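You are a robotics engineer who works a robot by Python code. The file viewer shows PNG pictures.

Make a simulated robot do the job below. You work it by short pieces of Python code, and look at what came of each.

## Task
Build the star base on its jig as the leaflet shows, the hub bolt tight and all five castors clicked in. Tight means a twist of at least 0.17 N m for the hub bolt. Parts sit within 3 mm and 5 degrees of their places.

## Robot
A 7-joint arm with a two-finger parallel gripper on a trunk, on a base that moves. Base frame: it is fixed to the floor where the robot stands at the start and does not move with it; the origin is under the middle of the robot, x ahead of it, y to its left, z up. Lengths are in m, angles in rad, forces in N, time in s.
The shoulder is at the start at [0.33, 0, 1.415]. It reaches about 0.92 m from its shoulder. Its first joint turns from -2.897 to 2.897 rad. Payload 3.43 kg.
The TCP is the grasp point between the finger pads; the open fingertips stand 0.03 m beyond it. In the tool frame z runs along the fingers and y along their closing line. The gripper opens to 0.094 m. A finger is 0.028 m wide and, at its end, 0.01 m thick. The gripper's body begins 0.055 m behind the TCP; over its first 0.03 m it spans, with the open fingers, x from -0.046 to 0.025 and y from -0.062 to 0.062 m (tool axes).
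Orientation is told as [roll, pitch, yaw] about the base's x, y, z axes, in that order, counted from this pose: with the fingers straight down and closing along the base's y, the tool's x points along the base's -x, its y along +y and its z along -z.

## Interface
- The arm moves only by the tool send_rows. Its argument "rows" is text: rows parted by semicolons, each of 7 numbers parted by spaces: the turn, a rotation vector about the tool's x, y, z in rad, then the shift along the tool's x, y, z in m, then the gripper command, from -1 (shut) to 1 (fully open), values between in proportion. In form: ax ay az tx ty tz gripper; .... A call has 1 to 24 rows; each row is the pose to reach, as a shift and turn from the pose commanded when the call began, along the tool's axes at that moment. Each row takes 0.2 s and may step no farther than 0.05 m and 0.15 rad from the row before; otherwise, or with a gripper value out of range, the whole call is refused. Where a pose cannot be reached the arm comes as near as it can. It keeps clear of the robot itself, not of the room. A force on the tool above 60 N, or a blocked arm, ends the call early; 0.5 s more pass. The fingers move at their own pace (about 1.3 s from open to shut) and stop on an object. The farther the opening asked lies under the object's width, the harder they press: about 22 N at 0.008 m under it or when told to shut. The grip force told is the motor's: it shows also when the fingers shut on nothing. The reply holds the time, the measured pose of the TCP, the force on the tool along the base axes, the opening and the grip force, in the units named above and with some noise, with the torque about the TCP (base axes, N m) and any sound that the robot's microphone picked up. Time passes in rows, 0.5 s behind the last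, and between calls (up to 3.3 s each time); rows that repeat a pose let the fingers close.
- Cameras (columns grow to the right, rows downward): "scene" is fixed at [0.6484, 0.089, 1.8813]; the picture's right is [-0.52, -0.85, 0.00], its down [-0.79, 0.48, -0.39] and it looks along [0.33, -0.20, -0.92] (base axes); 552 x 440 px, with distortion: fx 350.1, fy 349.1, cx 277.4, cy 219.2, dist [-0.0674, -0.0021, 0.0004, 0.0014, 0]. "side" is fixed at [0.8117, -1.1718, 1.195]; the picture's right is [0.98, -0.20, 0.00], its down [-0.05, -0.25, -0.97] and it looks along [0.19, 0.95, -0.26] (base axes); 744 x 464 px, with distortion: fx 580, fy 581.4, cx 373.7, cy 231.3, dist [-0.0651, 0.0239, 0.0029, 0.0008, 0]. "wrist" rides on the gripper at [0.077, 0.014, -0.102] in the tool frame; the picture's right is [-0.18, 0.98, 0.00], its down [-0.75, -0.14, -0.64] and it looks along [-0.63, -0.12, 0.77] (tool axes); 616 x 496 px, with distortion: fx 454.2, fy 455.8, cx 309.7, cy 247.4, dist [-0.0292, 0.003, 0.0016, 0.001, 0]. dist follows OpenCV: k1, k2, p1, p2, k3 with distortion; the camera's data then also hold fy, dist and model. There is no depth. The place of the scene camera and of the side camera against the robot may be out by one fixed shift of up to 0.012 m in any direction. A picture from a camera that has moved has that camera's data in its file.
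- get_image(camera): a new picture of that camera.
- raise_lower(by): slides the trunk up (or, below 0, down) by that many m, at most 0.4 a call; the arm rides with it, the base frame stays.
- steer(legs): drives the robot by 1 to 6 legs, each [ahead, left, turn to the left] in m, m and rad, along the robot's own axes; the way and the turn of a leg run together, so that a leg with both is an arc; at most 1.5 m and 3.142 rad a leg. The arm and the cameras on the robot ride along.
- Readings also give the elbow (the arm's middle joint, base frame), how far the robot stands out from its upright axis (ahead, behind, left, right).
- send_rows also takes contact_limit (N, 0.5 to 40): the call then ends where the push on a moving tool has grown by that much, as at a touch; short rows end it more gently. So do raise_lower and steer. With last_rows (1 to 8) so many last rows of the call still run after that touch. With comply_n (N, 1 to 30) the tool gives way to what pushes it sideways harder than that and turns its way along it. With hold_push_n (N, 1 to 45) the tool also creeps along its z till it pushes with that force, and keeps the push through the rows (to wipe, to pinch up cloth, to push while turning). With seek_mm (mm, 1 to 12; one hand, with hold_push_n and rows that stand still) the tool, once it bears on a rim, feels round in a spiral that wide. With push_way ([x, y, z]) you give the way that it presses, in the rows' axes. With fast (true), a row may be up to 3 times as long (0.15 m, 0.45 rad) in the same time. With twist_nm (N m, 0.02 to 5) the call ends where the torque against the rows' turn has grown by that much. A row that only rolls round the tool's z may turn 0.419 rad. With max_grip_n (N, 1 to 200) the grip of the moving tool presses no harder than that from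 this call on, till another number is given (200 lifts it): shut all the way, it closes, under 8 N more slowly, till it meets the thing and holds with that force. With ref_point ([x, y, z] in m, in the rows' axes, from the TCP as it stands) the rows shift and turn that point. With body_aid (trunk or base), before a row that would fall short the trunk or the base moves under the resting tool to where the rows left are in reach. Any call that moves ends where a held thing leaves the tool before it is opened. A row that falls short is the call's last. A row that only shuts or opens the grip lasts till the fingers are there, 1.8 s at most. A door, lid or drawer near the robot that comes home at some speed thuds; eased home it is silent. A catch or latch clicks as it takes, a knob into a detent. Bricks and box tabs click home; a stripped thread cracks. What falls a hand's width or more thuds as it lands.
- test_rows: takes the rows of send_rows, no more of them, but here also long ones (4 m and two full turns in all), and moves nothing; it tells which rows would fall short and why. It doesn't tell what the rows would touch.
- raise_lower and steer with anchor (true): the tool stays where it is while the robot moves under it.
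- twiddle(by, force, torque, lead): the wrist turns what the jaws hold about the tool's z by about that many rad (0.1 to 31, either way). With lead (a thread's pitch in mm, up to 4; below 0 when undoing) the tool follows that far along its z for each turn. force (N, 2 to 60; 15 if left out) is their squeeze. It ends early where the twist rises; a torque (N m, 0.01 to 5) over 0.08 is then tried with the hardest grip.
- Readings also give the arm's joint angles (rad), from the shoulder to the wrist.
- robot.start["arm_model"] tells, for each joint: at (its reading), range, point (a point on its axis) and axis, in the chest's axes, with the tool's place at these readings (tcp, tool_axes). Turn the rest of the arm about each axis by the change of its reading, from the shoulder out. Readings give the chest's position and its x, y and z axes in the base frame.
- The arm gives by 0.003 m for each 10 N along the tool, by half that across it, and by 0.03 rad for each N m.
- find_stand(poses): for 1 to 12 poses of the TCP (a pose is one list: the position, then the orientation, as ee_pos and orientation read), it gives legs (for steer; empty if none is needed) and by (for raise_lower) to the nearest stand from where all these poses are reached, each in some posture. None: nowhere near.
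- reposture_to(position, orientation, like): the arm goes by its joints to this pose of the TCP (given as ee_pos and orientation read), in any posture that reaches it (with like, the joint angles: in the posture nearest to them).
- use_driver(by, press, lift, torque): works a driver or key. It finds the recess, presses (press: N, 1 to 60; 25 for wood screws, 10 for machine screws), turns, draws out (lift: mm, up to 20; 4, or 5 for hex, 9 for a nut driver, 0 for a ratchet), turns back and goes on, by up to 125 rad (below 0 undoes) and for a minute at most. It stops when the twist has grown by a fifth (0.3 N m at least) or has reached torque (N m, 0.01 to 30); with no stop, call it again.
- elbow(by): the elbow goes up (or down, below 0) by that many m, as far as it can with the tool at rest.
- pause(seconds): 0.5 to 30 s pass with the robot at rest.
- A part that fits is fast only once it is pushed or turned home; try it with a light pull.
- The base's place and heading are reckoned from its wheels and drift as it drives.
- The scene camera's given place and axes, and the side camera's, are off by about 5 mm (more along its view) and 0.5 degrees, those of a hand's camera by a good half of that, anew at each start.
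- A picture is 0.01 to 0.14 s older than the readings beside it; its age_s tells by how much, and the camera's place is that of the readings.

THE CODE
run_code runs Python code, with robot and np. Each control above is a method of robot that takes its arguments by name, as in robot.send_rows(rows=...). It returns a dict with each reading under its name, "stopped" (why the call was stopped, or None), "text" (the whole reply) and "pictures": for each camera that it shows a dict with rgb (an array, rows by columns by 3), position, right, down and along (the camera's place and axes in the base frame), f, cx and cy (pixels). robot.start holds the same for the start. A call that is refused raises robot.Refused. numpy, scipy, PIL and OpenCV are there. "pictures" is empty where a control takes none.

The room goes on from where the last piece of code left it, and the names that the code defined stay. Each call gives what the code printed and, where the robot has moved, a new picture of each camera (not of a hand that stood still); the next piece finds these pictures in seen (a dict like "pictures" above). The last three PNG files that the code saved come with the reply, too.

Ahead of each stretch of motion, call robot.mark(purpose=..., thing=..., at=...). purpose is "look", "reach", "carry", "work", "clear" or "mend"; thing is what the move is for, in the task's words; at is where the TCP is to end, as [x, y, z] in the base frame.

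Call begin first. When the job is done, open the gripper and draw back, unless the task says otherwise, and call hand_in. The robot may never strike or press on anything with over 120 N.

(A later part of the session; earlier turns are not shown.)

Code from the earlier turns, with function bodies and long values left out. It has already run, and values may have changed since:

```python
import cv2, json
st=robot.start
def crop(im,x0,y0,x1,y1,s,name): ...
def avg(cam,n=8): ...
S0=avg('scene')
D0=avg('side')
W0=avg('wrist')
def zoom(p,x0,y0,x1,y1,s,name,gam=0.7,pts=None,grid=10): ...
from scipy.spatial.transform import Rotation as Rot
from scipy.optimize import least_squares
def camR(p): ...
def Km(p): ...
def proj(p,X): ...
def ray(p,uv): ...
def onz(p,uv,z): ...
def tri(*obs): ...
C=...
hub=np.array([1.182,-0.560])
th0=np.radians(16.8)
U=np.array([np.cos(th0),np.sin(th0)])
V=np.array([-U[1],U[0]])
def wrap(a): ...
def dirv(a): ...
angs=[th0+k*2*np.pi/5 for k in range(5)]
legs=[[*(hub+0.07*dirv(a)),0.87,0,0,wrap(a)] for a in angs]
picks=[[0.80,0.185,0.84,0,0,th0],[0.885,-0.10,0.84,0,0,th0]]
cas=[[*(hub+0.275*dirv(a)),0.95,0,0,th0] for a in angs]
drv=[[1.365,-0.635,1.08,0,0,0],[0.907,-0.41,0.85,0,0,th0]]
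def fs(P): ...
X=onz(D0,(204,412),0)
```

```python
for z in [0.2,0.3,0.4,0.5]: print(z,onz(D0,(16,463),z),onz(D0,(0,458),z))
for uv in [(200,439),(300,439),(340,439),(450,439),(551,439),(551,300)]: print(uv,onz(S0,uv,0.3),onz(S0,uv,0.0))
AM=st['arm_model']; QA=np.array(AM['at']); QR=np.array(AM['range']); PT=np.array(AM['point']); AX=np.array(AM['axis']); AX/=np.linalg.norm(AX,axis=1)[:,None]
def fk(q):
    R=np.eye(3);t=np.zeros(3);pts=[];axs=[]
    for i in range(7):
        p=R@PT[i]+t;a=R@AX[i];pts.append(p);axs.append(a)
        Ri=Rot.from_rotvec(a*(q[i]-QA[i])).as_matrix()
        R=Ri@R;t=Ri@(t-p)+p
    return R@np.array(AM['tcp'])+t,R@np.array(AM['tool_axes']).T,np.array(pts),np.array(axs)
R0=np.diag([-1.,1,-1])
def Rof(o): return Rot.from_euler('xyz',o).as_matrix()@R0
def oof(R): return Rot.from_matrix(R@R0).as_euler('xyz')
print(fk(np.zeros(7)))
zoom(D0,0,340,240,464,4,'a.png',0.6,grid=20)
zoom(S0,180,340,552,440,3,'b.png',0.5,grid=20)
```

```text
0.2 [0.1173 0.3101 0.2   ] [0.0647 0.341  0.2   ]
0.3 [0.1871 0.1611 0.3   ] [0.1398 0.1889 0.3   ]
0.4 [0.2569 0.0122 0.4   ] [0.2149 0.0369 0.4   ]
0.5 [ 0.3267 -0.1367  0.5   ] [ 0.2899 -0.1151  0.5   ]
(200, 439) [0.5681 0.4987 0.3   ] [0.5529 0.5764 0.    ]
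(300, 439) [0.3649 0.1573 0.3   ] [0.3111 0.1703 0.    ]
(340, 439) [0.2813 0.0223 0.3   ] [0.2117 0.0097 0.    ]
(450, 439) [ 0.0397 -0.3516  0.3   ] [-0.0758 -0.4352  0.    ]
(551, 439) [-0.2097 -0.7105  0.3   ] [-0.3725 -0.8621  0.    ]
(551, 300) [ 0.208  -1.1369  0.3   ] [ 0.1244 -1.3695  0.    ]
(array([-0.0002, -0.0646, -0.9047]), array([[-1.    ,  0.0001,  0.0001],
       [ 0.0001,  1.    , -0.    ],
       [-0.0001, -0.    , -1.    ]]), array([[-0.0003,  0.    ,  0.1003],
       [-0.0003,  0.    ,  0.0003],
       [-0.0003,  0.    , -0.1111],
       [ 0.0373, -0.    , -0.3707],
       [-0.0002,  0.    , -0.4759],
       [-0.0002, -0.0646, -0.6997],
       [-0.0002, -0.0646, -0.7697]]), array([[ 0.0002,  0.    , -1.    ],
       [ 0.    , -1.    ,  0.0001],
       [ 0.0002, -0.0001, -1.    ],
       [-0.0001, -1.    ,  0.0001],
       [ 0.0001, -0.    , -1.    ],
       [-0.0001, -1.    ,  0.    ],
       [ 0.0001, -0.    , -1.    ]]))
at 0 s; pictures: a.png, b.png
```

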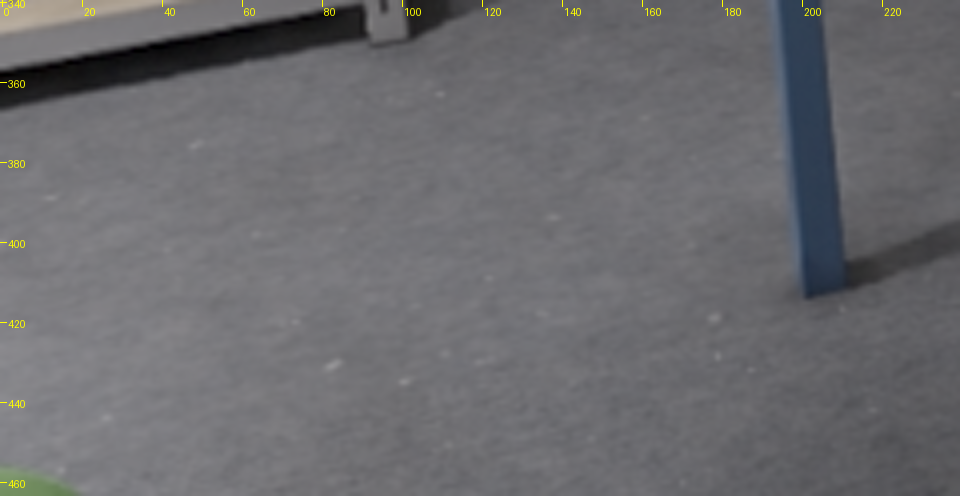

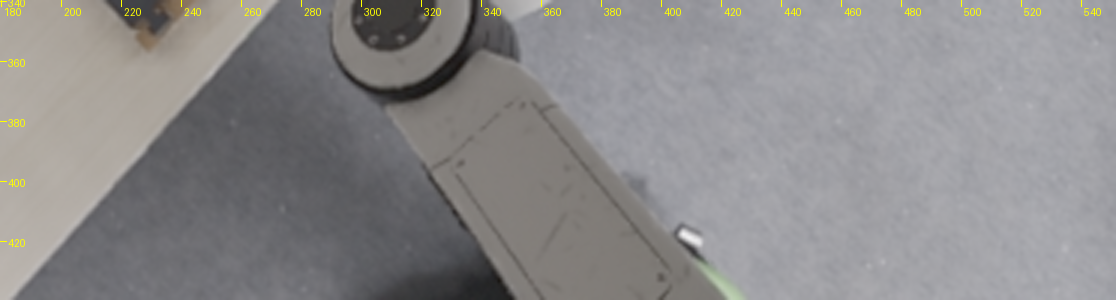

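```python
def Rz(a): return Rot.from_euler('z',a).as_matrix()
def ik(p,R,ch,Rc,q0,wq=0.02,q3=None):
    pl=Rc.T@(np.array(p)-ch);Rl=Rc.T@R
    def f(q):
        a,b,_,_=fk(q); r=[*(a-pl)*10,*Rot.from_matrix(b@Rl.T).as_rotvec()*3,*(q-q0)*wq]
        if q3 is not None: r.append((q[2]-q3)*0.5)
        return r
    lo=QR[:,0].copy();hi=QR[:,1].copy();lo[6]=-9;hi[6]=9
    s=least_squares(f,np.clip(q0,lo+1e-3,hi-1e-3),bounds=(lo,hi)); 
    return s.x,np.linalg.norm(s.fun[:6]),ch+Rc@fk(s.x)[2][3]
def uv2(u,v): return u*U+v*V
for su,sv,sz in [(0.60,-0.57,1.415),(0.60,-0.57,1.3)]:
    ch=np.array([*uv2(su,sv),sz]);print(su,sv,sz)
    for P_ in picks+legs+[[0.917,-0.28,0.825,0,0,th0]]+drv:
        q,e,el=ik(P_[:3],Rof(P_[3:]),ch,Rz(th0),QA)
        print(np.round(P_,2),np.round(q,2),round(e,3),np.round(el,2))
```

```text
0.6 -0.57 1.415
[0.8  0.18 0.84 0.   0.   0.29] [-1.63  0.93  1.43  0.64 -1.05 -1.15  0.92] 0.001 [ 0.67 -0.08  1.2 ]
[ 0.88 -0.1   0.84  0.    0.    0.29] [-1.49  1.33  2.47  1.68 -1.08 -0.75 -0.52] 0.001 [ 0.69 -0.02  1.3 ]
[ 1.25 -0.54  0.87  0.    0.    0.29] [-0.02  0.88  1.4   0.95 -0.91 -1.3  -0.96] 0.0 [ 1.03 -0.32  1.18]
[ 1.18 -0.49  0.87  0.    0.    1.55] [-0.35  0.64  1.36  1.35 -0.63 -1.52 -2.18] 0.0 [ 0.94 -0.26  1.12]
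[ 1.12 -0.54  0.87  0.    0.    2.81] [-0.35  0.28  1.13  1.6  -0.25 -1.72 -3.31] 0.0 [ 0.85 -0.33  1.06]
[ 1.14 -0.62  0.87  0.    0.   -2.22] [ 0.03  1.01  1.81  1.25 -1.07 -1.2   1.07] 0.001 [ 1.05 -0.33  1.21]
[ 1.22 -0.62  0.87  0.    0.   -0.96] [ 0.16  0.94  1.49  0.91 -1.01 -1.25  0.13] 0.001 [ 1.04 -0.37  1.2 ]
[ 0.92 -0.28  0.82  0.    0.    0.29] [-1.07  1.2   2.54  1.91 -0.72 -0.92 -1.34] 0.0 [ 0.83 -0.05  1.25]
[ 1.36 -0.64  1.08  0.    0.    0.  ] [ 0.42  1.3   1.15  0.41 -1.08 -1.48 -0.5 ] 0.002 [ 1.09 -0.45  1.33]
[ 0.91 -0.41  0.85  0.    0.    0.29] [-0.81  1.04  2.46  2.05 -0.62 -1.2  -1.69] 0.0 [ 0.9  -0.11  1.2 ]
0.6 -0.57 1.3
[0.8  0.18 0.84 0.   0.   0.29] [-1.81  1.08  1.53  1.05 -1.12 -1.37  0.72] 0.001 [ 0.61 -0.07  1.13]
[ 0.88 -0.1   0.84  0.    0.    0.29] [-1.68  1.45  2.25  1.97 -1.14 -1.02 -0.46] 0.001 [ 0.62 -0.03  1.23]
[ 1.25 -0.54  0.87  0.    0.    0.29] [-0.11  0.99  1.38  1.25 -0.97 -1.55 -1.09] 0.0 [ 1.04 -0.28  1.1 ]
[ 1.18 -0.49  0.87  0.    0.    1.55] [-0.36  0.73  1.29  1.61 -0.72 -1.79 -2.27] 0.0 [ 0.96 -0.24  1.03]
[ 1.12 -0.54  0.87  0.    0.    2.81] [-0.28  0.41  1.08  1.84 -0.4  -2.01 -3.45] 0.0 [ 0.89 -0.31  0.97]
[ 1.14 -0.62  0.87  0.    0.   -2.22] [-0.03  1.15  1.72  1.52 -1.15 -1.41  0.96] 0.001 [ 1.07 -0.3   1.14]
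[ 1.22 -0.62  0.87  0.    0.   -0.96] [ 0.05  1.07  1.49  1.21 -1.07 -1.47 -0.01] 0.0 [ 1.07 -0.33  1.13]
[ 0.92 -0.28  0.82  0.    0.    0.29] [-1.19  1.36  2.38  2.23 -0.84 -1.12 -1.3 ] 0.0 [ 0.79 -0.02  1.19]
[ 1.36 -0.64  1.08  0.    0.    0.  ] [ 0.36  1.44  1.14  0.56 -1.14 -1.68 -0.58] 0.001 [ 1.11 -0.43  1.27]
[ 0.91 -0.41  0.85  0.    0.    0.29] [-0.87  1.13  2.29  2.36 -0.76 -1.45 -1.71] 0.0 [ 0.89 -0.08  1.12]
at 0 s; pictures: none, as the robot has not moved
```

```python
def arc(cur,tgt):
    th=wrap(tgt[2]-cur[2]); d=Rz(cur[2])[:2,:2].T@(np.array(tgt[:2])-cur[:2])
    if abs(th)>1e-4:
        M=np.array([[np.sin(th),-(1-np.cos(th))],[1-np.cos(th),np.sin(th)]])/th; d=np.linalg.solve(M,d)
    return [float(d[0]),float(d[1]),float(th)]
b=uv2(0.27,-0.55); lg=arc(np.array(st['robot x, y, heading']),[*b,th0]); print(lg)
e=uv2(0.27+0.607,-0.55-0.303)
robot.mark(purpose='reach',thing='legs of the star base',at=[float(e[0]),float(e[1]),1.047])
last=robot.steer(legs=[lg]); print(last['text'])
```

```text
[0.3502088648911487, -0.5079103667223717, 0.29321531433504733]
clock: 3.8
ee_pos: [1.0904, -0.586, 1.0459]
orientation: [0.001, 0.001, 0.287]
ft_force: [-0.1, -0.1, -0.2]
torque: [0.03, 0.02, 0.01]
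finger_gap: 0.0939
grasp_force: 0.1
joint angles: [-0.201, 0.929, 1.48, 1.848, -0.962, -1.808, -1.543]
elbow: [1.0219, -0.2676, 1.1951]
trunk travel left (down, up): [-0.61, 0.0]
robot x, y, heading: [0.424, -0.4651, 0.283]
stands out: [0.733, 0.45, 0.347, 0.365]
chest position: [0.7398, -0.3737, 1.4151]
chest axes: [[0.9595, 0.2818, -0.0002], [-0.2818, 0.9595, 0.0001], [0.0002, 0.0, 1.0]]
at 4 s; pictures: scene, wrist, side
```

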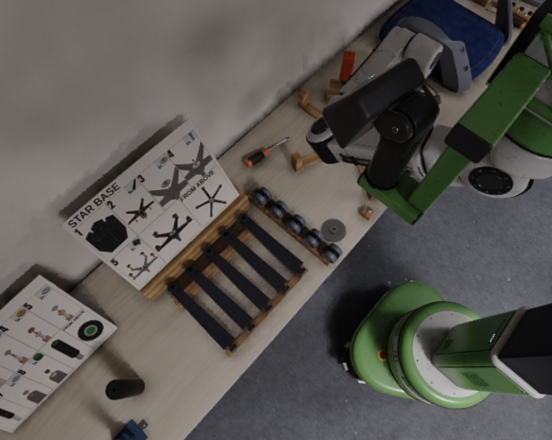

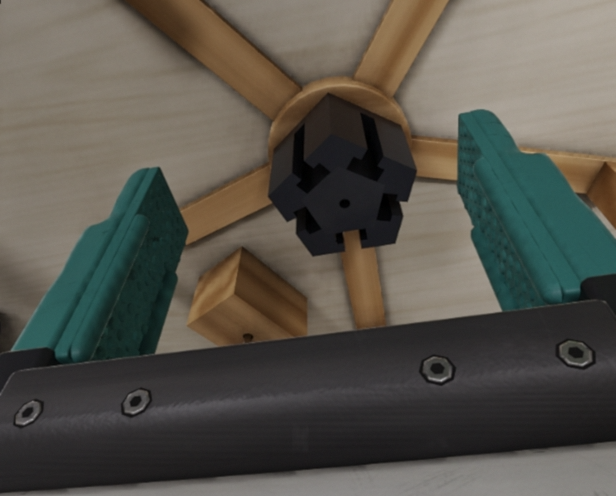

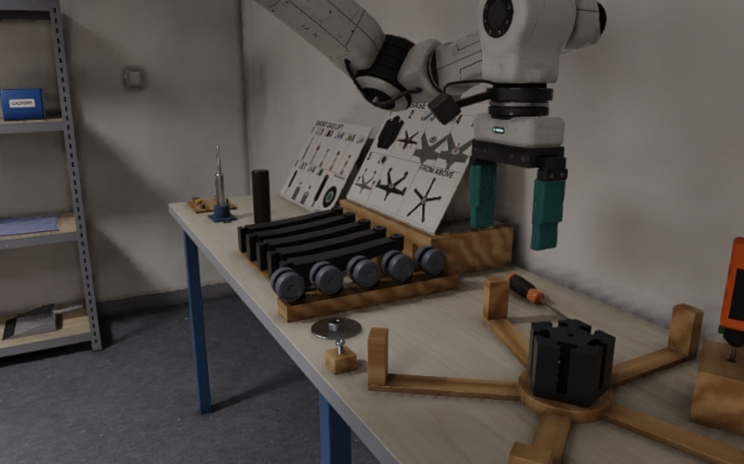

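```python
for i in range(6):
    r=robot.get_image(camera='wrist'); p=r['pictures']['wrist']
    print({k:v for k,v in r.items() if k in('clock','ee_pos','orientation','robot x, y, heading','chest position','joint angles')},p['position'],p['along'],p['right'])
print(r['text'])
W1=avg('wrist');D1=avg('side')
zoom(W1,255,70,430,270,6,'a.png',0.5)
zoom(D1,510,305,630,430,8,'b.png',0.5)
zoom(D1,420,80,600,260,6,'c.png',0.6)
```

```text
{} [ 1.012  -0.5945  1.1482] [ 0.639   0.063  -0.7667] [-0.1006  0.9949 -0.0021]
{} [ 1.012  -0.5945  1.1482] [ 0.639   0.063  -0.7667] [-0.1006  0.9949 -0.0021]
{} [ 1.012  -0.5945  1.1482] [ 0.639   0.063  -0.7667] [-0.1006  0.9949 -0.0021]
{} [ 1.012  -0.5945  1.1482] [ 0.639   0.063  -0.7667] [-0.1006  0.9949 -0.0021]
{} [ 1.012  -0.5945  1.1482] [ 0.639   0.063  -0.7667] [-0.1006  0.9949 -0.0021]
{} [ 1.012  -0.5945  1.1482] [ 0.639   0.063  -0.7667] [-0.1006  0.9949 -0.0021]
taken
at 4 s; pictures: a.png, b.png, c.png
```

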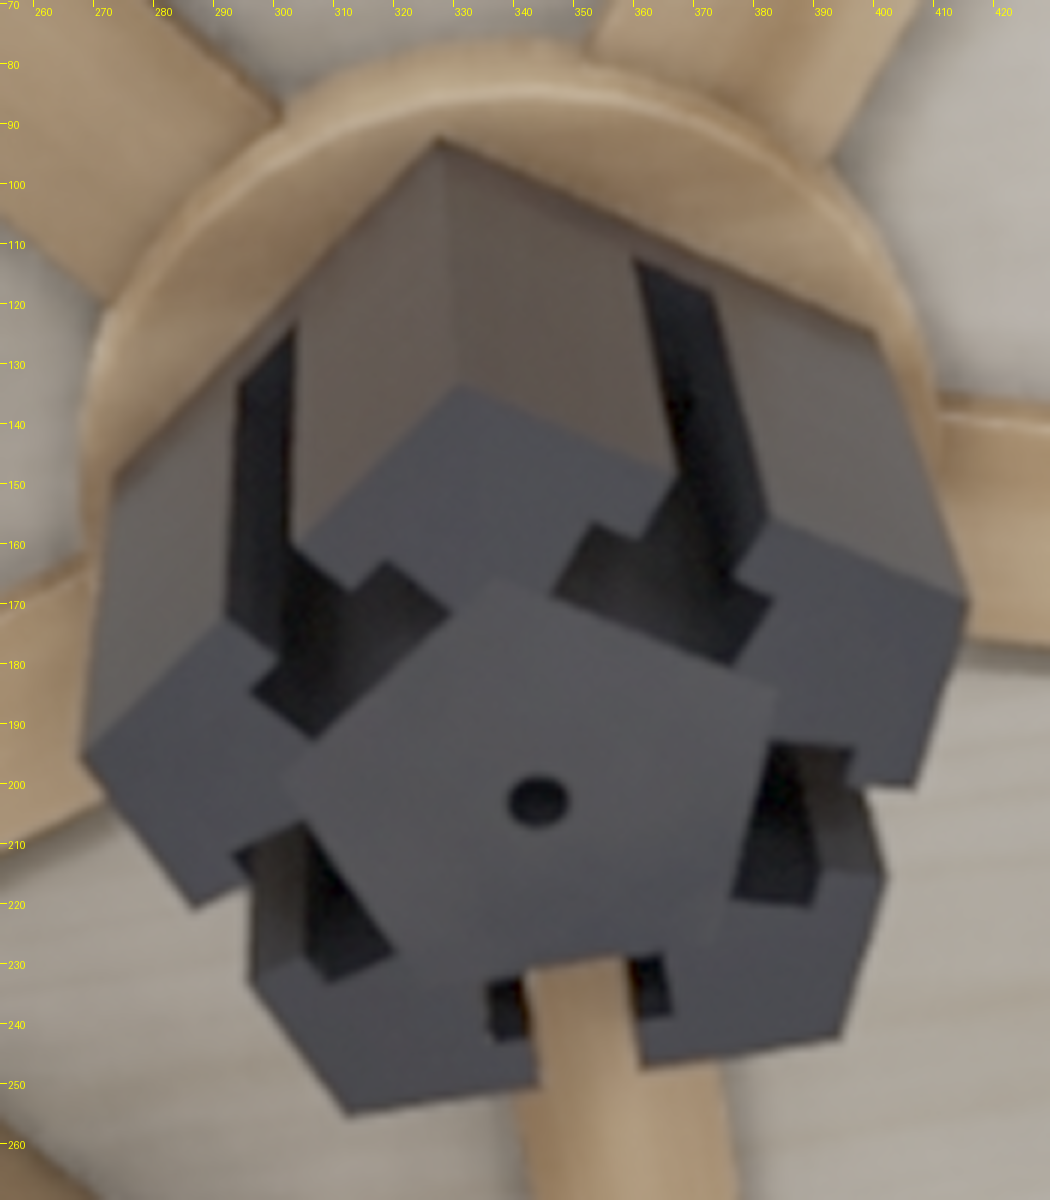

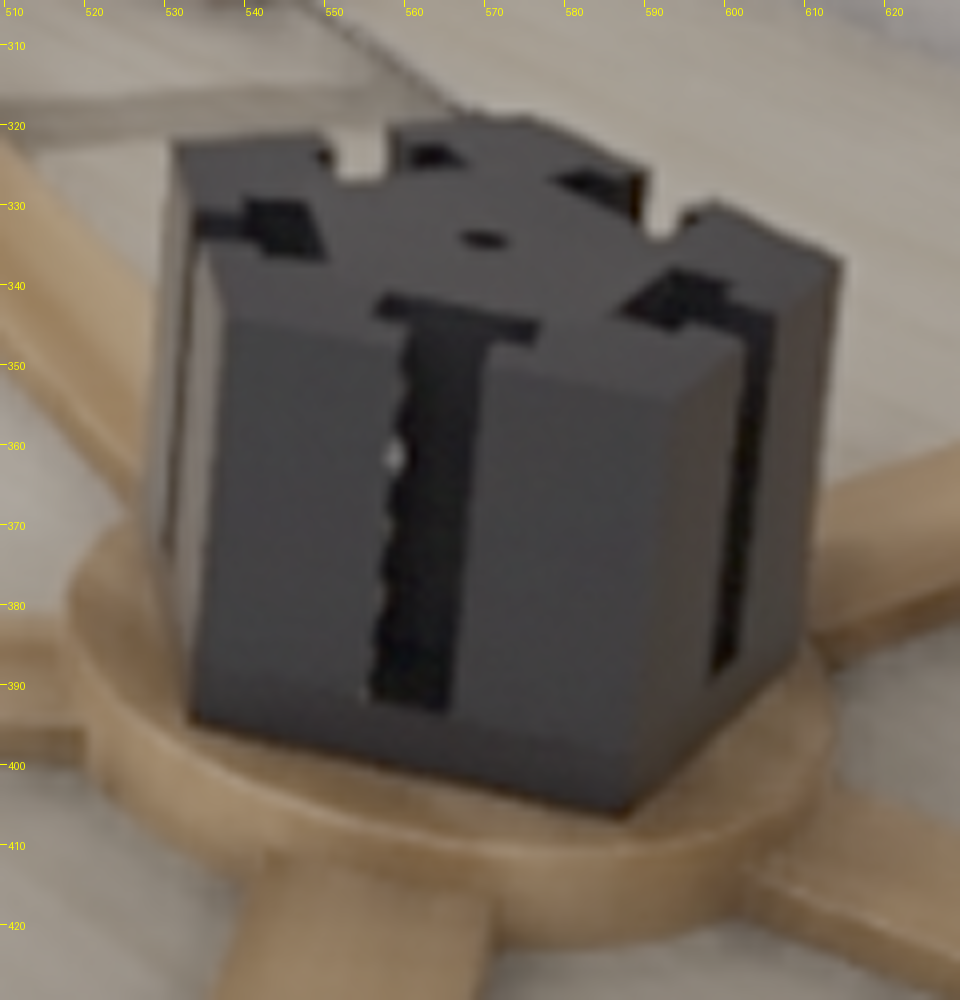

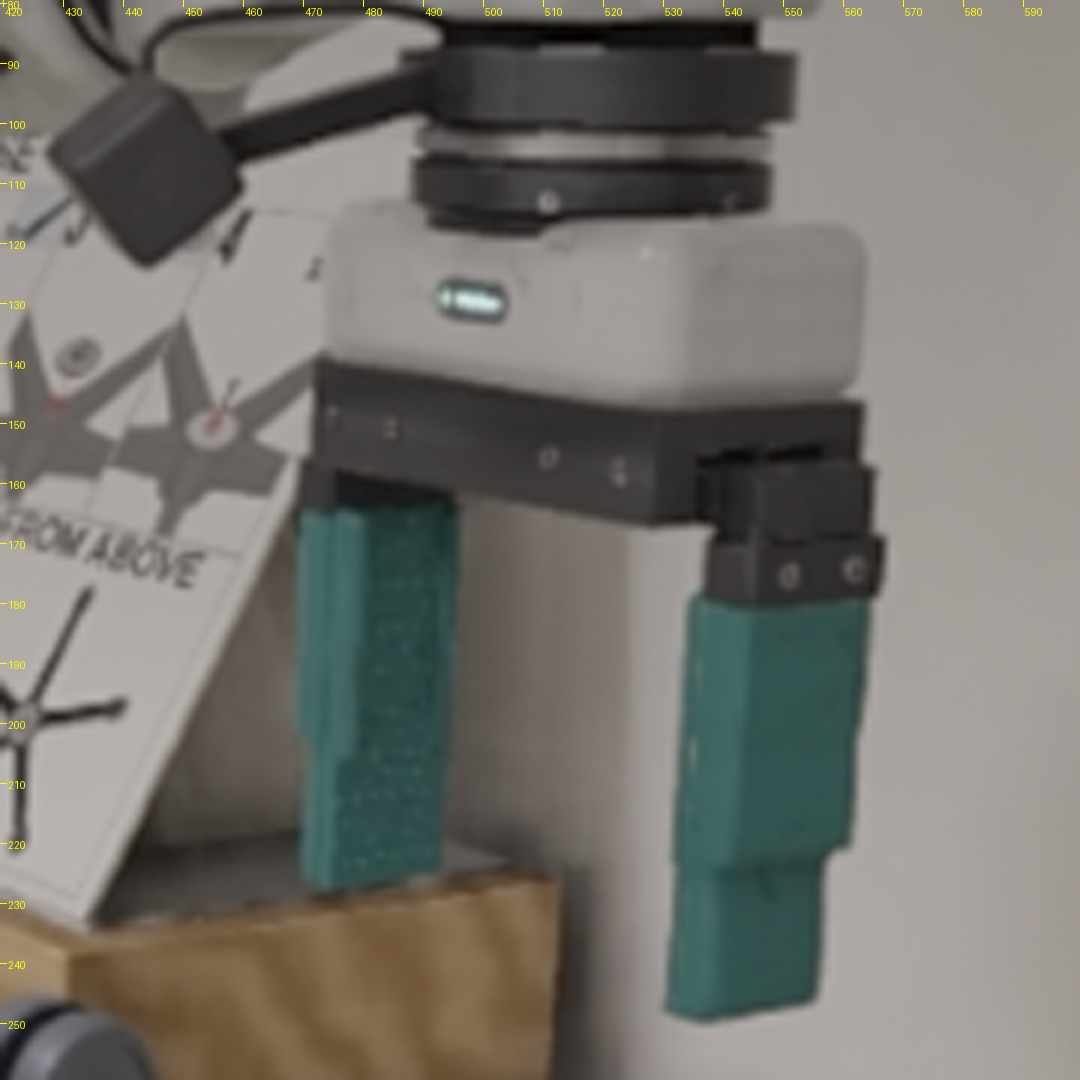

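```python
def px(x0,y0,s): return lambda X,Y:(x0+X/s-.5,y0+Y/s-.5)
def pose(r): return np.array(r['ee_pos']),Rof(r['orientation'])
p0,Rr0=pose(st);p1,Rr1=pose(last); rd1=last
for (p,R,W) in [(p0,Rr0,W0),(p1,Rr1,W1)]:
    print(R.T@(W['position']-p)); print(camR(W)@R)
tips=np.array([[.014,-.047,.03],[-.014,-.047,.03],[.014,.047,.03],[-.014,.047,.03]])
f=px(0,0,2); print(proj(W1,p1+tips@Rr1.T),[f(319,335),f(377,463),f(917,227),f(915,383)])
print(proj(D1,p1+tips@Rr1.T)); print(proj(D0,p0+tips@Rr0.T))
for r in (st,last):
    a,b,_,_=fk(r['joint angles']);Rc=np.array(r['chest axes']).T; print(np.array(r['chest position'])+Rc@a,r['ee_pos'],oof(Rc@b))
f=px(255,70,6)
# slots k=0:C 1:B 2:A 3:E 4:D ; points: mouth, neck, head, back (each -side,+side)
HW={2:[(771,515),(680,471),(733,579),(640,540),(775,598),(594,521),(732,667),(551,596)],
3:[(291,543),(224,615),(352,590),(280,657),(387,560),(249,691),(453,612),(314,741)],
1:[(887,876),(915,790),None,None,(812,908),(853,747),(731,899),(769,740)],
0:[(540,1087),(640,1069),None,None,(494,1043),(672,1015),(486,983),(663,953)],
4:[(193,911),(247,982),None,None,(231,853),(328,984),(304,820),(398,951)]}
c=onz(W1,f(538,802),0.881);print(c,tri((W1,f(538,802)),(D1,(570,334.4))))
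for k,L in HW.items():
    print(k,np.array([(Rz(-angs[k])@(onz(W1,f(*q),0.881)-c))[:2]*1000 for q in L if q]).round(1).tolist())
for q in [(462,383),(970,602),(841,1039),(348,1118),(80,756)]:
    d=onz(W1,f(*q),0.881)-c;print(np.hypot(*d[:2]),np.degrees(np.arctan2(d[1],d[0]))%72-36)
```

```text
[ 0.0779  0.0143 -0.1013]
[[-0.1847  0.9828 -0.0008]
 [-0.7525 -0.1419 -0.6431]
 [-0.6322 -0.1182  0.7658]]
[ 0.0777  0.0141 -0.1022]
[[-0.1851  0.9827  0.0029]
 [-0.753  -0.14   -0.643 ]
 [-0.6314 -0.1212  0.7659]]
[[164.3928 160.7745]
 [193.5394 227.2606]
 [455.8054 110.3354]
 [454.6089 187.3112]] [(159.0, 167.0), (188.0, 231.0), (458.0, 113.0), (457.0, 191.0)]
[[533.7427 254.5859]
 [553.3788 251.0346]
 [478.5692 233.7818]
 [497.0844 231.0169]]
[[ 99.7228 214.7353]
 [120.9411 213.7555]
 [115.3482 200.816 ]
 [134.3848 199.9995]]
[ 0.6068 -0.3021  1.046 ] [0.6064, -0.303, 1.0467] [ 0.0014 -0.0001  0.0006]
[ 1.0896 -0.586   1.047 ] [1.0904, -0.586, 1.0459] [ 0.0014 -0.0001  0.2863]
[ 1.1916 -0.5523  0.881 ] (array([ 1.1934, -0.5517,  0.8775]), [array([ 0.2, -0.6]), array([ 0.3, -0.2])])
2 [[44.4, -5.5], [44.8, 6.2], [35.7, -5.7], [35.6, 6.0], [35.6, -11.2], [35.5, 11.7], [25.8, -11.4], [25.2, 11.6]]
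3 [[44.6, -5.4], [44.0, 6.4], [35.6, -5.7], [35.7, 6.2], [35.4, -11.1], [35.2, 11.9], [25.4, -11.4], [25.2, 11.8]]
1 [[43.7, -5.4], [43.8, 7.2], [35.8, -11.2], [35.1, 12.2], [25.7, -11.1], [25.2, 11.9]]
0 [[43.7, -6.1], [43.2, 6.9], [35.4, -10.8], [35.1, 11.9], [25.7, -10.3], [25.2, 11.9]]
4 [[43.9, -6.0], [43.7, 6.7], [35.5, -11.2], [35.0, 11.9], [25.5, -11.2], [24.9, 11.5]]
0.05448375264553899 17.020798192076
0.05437853991446105 17.702371992350933
0.05397416143164396 17.868447902577692
0.05420150975548983 17.501357139257614
0.05421857313691249 16.98304583200982
at 4 s; pictures: none, as the robot has not moved
```

```python
from scipy.interpolate import interp1d
from scipy.ndimage import gaussian_filter1d
cmd={'p':(p1+np.array([1.0896,-0.586,1.047]))/2,'R':Rof([0.0005,0.0003,0.2865]),'g':1.0,'yaw':0.2865}
def gcmd(w): return float(np.clip(w/0.094*2-1,-1,1))
def rows_of(poses):
    out=[]
    for p,R,g,*rest in poses:
        rv=Rot.from_matrix(cmd['R'].T@R).as_rotvec()
        if out:
            n=np.linalg.norm(rv)
            if n>1e-6:
                alt=rv*(1-2*np.pi/n)
                if np.linalg.norm(alt-out[-1][:3])<np.linalg.norm(rv-out[-1][:3]): rv=alt
        out.append(np.array([*rv,*(cmd['R'].T@(p-cmd['p'])),g]))
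    return '; '.join(' '.join('%.5f'%x for x in r) for r in out)
def plan(wps,g=None,v=0.045,w=0.14,round_=0.03,gspan=(0,0.6),rp=(0,0),nmin=1):
    """wps: list of (x,y,z,yaw[unwrapped]); smooth path from the commanded pose"""
    W=np.array([[*cmd['p'],cmd['yaw']]]+[list(x) for x in wps],float)
    cost=lambda D:np.maximum(np.linalg.norm(D[:,:3],axis=1)/v,np.abs(D[:,3])/w)
    s=np.r_[0,np.cumsum(np.maximum(cost(np.diff(W,axis=0)),1e-6))]
    N=600;X=interp1d(s,W,axis=0)(np.linspace(0,s[-1],N))
    if len(wps)>1 and round_>0:
        sig=min(round_/v/s[-1]*N*0.5,N/5);m=min(int(4*sig)+1,N-1)
        Xp=np.r_[2*X[0]-X[m:0:-1],X,2*X[-1]-X[-2:-m-2:-1]]
        X=gaussian_filter1d(Xp,sig,axis=0)[m:m+N]; X[0]=W[0];X[-1]=W[-1]
    s=np.r_[0,np.cumsum(np.maximum(cost(np.diff(X,axis=0)),1e-9))];L=s[-1]
    n=max(nmin,1)
    while True:
        k=np.arange(n);sp=np.minimum(1,np.minimum(k+1,n-k)*0.4)
        if sp.sum()>=L:break
        n+=1
    t=np.cumsum(sp)/sp.sum();Y=interp1d(s/L,X,axis=0)(np.clip(t,0,1))
    tilt0=Rot.from_matrix(cmd['R']@Rof([0,0,cmd['yaw']]).T).as_rotvec();tilt1=np.array([rp[0],rp[1],0])
    g1=cmd['g'] if g is None else g
    out=[]
    for ti,y in zip(t,Y):
        a=np.clip((ti-gspan[0])/max(gspan[1]-gspan[0],1e-6),0,1)
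        out.append((y[:3],Rot.from_rotvec(tilt0*(1-ti)+tilt1*ti).as_matrix()@Rof([0,0,y[3]]),cmd['g']*(1-a)+g1*a,y[3]))
    return out
LOG=[]
def show(r):
    print('t',r['clock'],'stop',r['stopped'],'| pos',r['ee_pos'],'ori',r['orientation'],'F',r['ft_force'],'T',r['torque'],'gap',r['finger_gap'],'grip',r['grasp_force']);print('  q',r['joint angles'],'elbow',r['elbow'],'chest',r['chest position'])
    known=('clock','ee_pos','orientation','ft_force','torque','finger_gap','grasp_force','joint angles','elbow','trunk travel','robot x','stands out','chest')
    for l in r['text'].split('\n'):
        if not l.startswith(known): print('  >>',l)
def resync(r):
    cmd['p'],cmd['R']=pose(r); cmd['yaw']+=wrap(r['orientation'][2]-cmd['yaw'])
def run(poses,sync=False,**kw):
    global last
    for i in range(0,len(poses),24):
        ch=poses[i:i+24]
        last=robot.send_rows(rows=rows_of(ch),**kw)
        cmd['p'],cmd['R'],cmd['g'],cmd['yaw']=np.array(ch[-1][0]),ch[-1][1],ch[-1][2],ch[-1][3]
        pm,Rm=pose(last);err=pm-cmd['p'];er=Rot.from_matrix(Rm@cmd['R'].T).as_rotvec()
        LOG.append((dict(cmd),{k:v for k,v in last.items() if k!='pictures'}))
        show(last);print('  err mm',(err*1000).round(1),'mrad',(er*1000).round(1))
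        if last['stopped'] or sync: resync(last)
        if last['stopped']: break
    return last
def test(poses):
    k=int(np.ceil(len(poses)/24));ps=poses[::-1][::k][::-1]
    print(len(poses),'rows:',robot.test_rows(rows=rows_of(ps))['text'])
def mark(pu,th,at): robot.mark(purpose=pu,thing=th,at=[float(x) for x in at[:3]])
VW={}
def view(name,side=True,n=6):
    w=avg('wrist',n);w['rd']={k:v for k,v in last.items() if k!='pictures'};w['cmd']=dict(cmd)
    if side: w['side']=avg('side',n)
    VW[name]=w;return w
W1['rd']={k:v for k,v in last.items() if k!='pictures'};W1['cmd']=dict(cmd);W1['side']=D1;VW['hub0']=W1
g1=np.array([0.897,-0.091]);tg=[*(g1-0.05*U),1.045,th0]
ps=plan([tg],g=gcmd(0.062));test(ps)
mark('reach','first leg',tg);run(ps);W2=view('leg1a')
zoom(W2,100,0,616,360,2.4,'a.png',0.5,grid=20)
```

```text
14 rows: every row is in reach
t 7.0 stop None | pos [0.8486, -0.1035, 1.0445] ori [0.004, 0.004, 0.291] F [-0.9, -0.3, 0.0] T [0.03, -0.03, 0.01] gap 0.0625 grip 0.1
  q [-1.82, 1.653, 2.168, 2.185, -1.271, -1.045, -0.429] elbow [0.5774, -0.0369, 1.4269] chest [0.7393, -0.3729, 1.4153]
  >> joints allow a turn about the tool's z of: [1.047, -3.142]
  err mm [-0.5  2.  -0.5] mrad [ 2.7  5.  -2.2]
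at 7 s; pictures: scene, wrist, side, a.png
```

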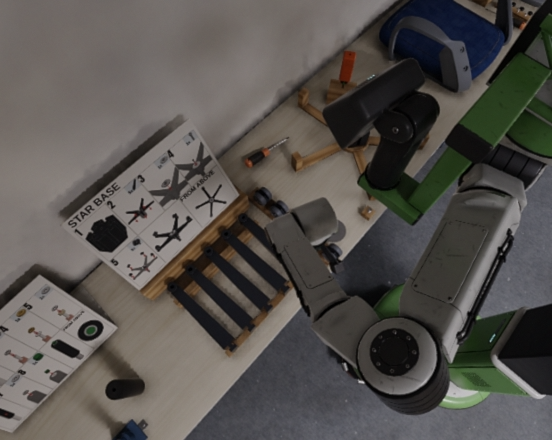

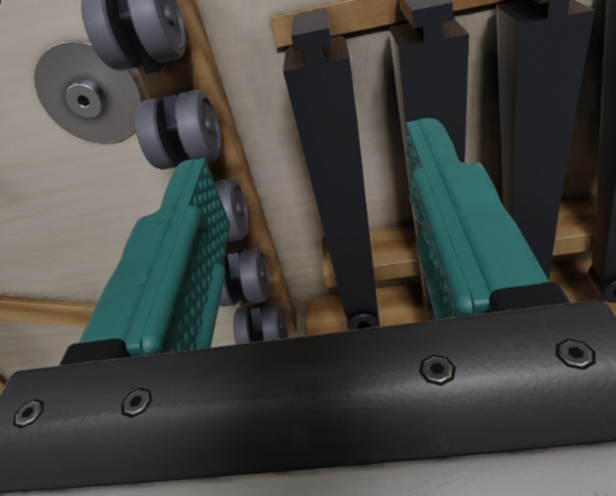

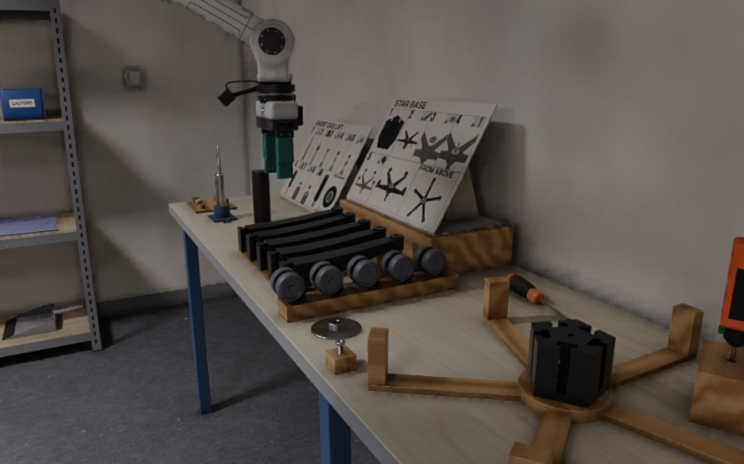

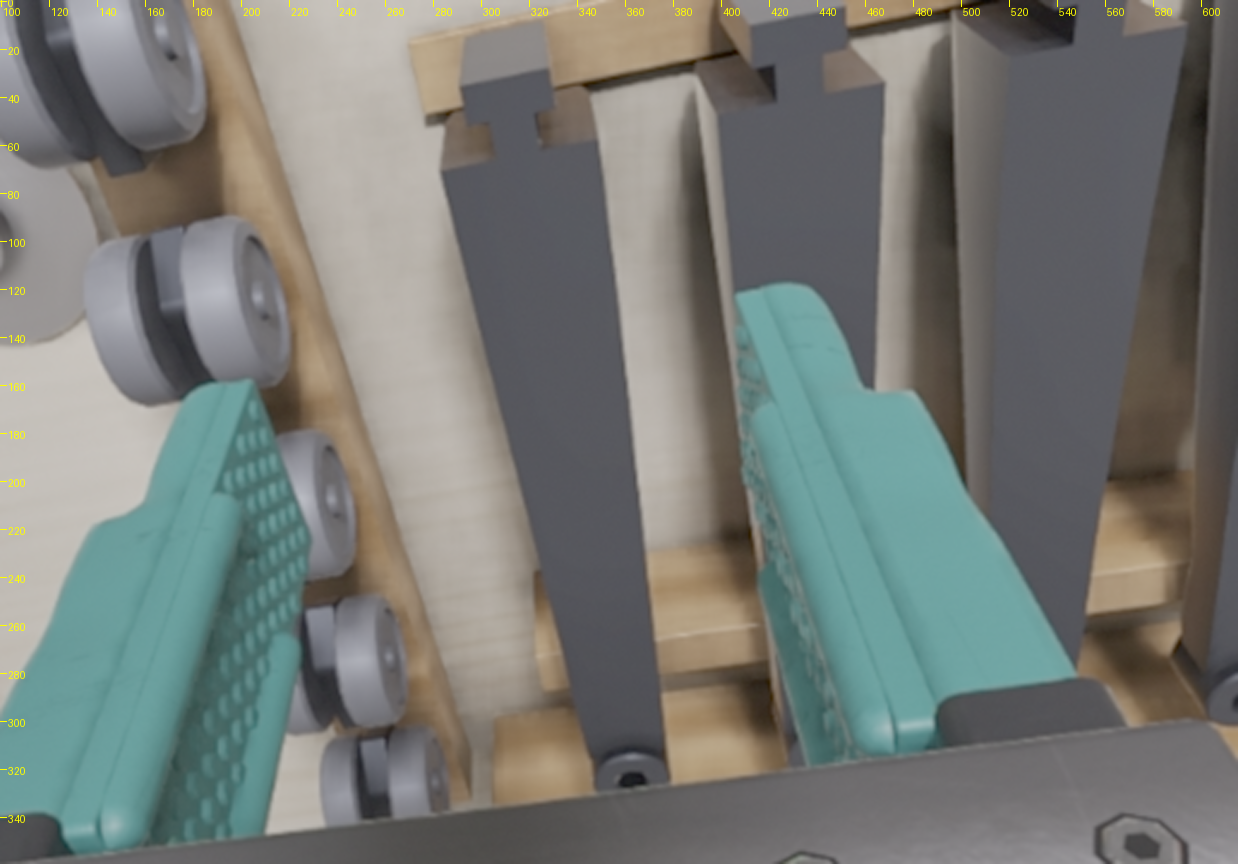

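```python
zoom(W2,270,0,480,90,6,'a.png',0.5)
zoom(W2,335,300,395,340,10,'b.png',0.5)
zoom(W2,20,0,230,180,5,'c.png',0.6)
```

```text
at 7 s; pictures: a.png, b.png, c.png
```

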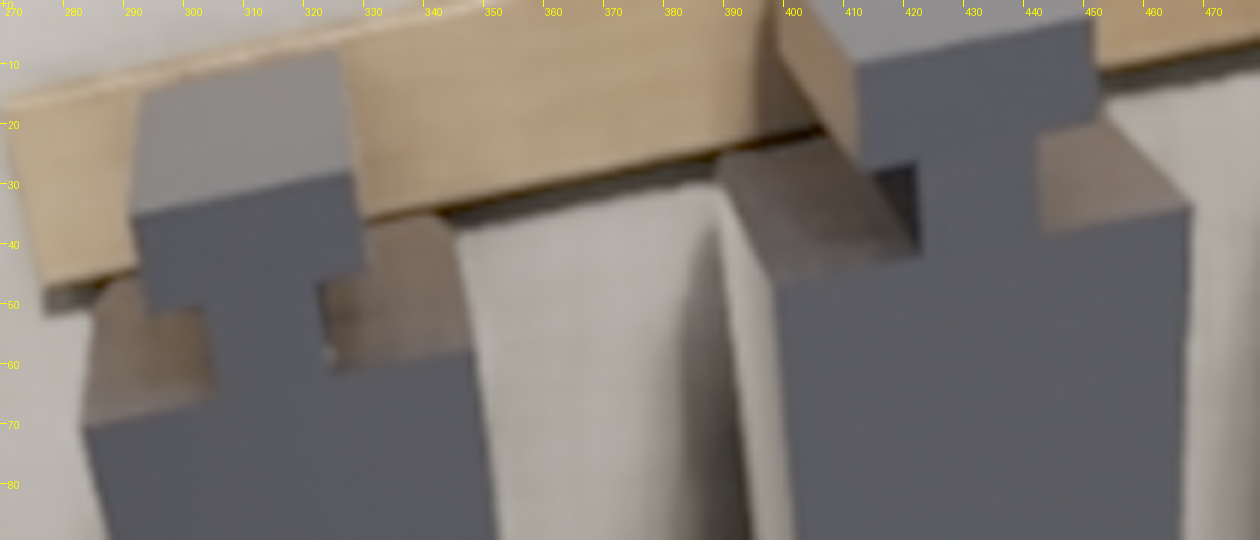

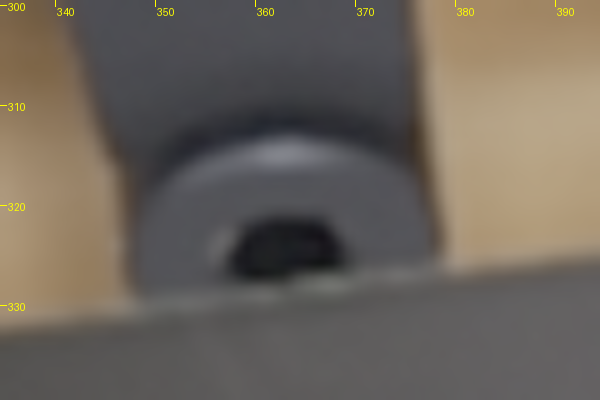

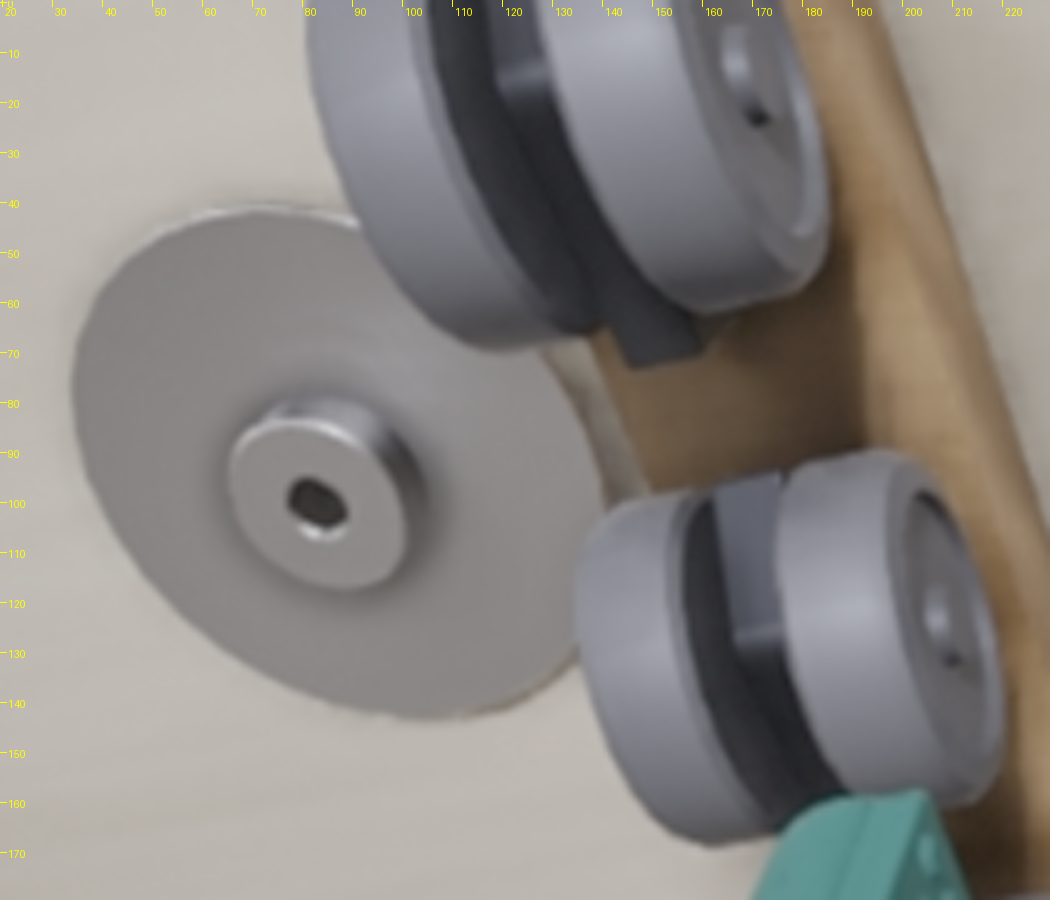

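```python
zoom(W2['side'],230,215,320,300,12,'a.png',0.5)
zoom(W2['side'],245,100,320,190,10,'b.png',0.6)
zoom(W2['side'],320,198,420,262,11,'c.png',0.5)
```

```text
at 7 s; pictures: a.png, b.png, c.png
```

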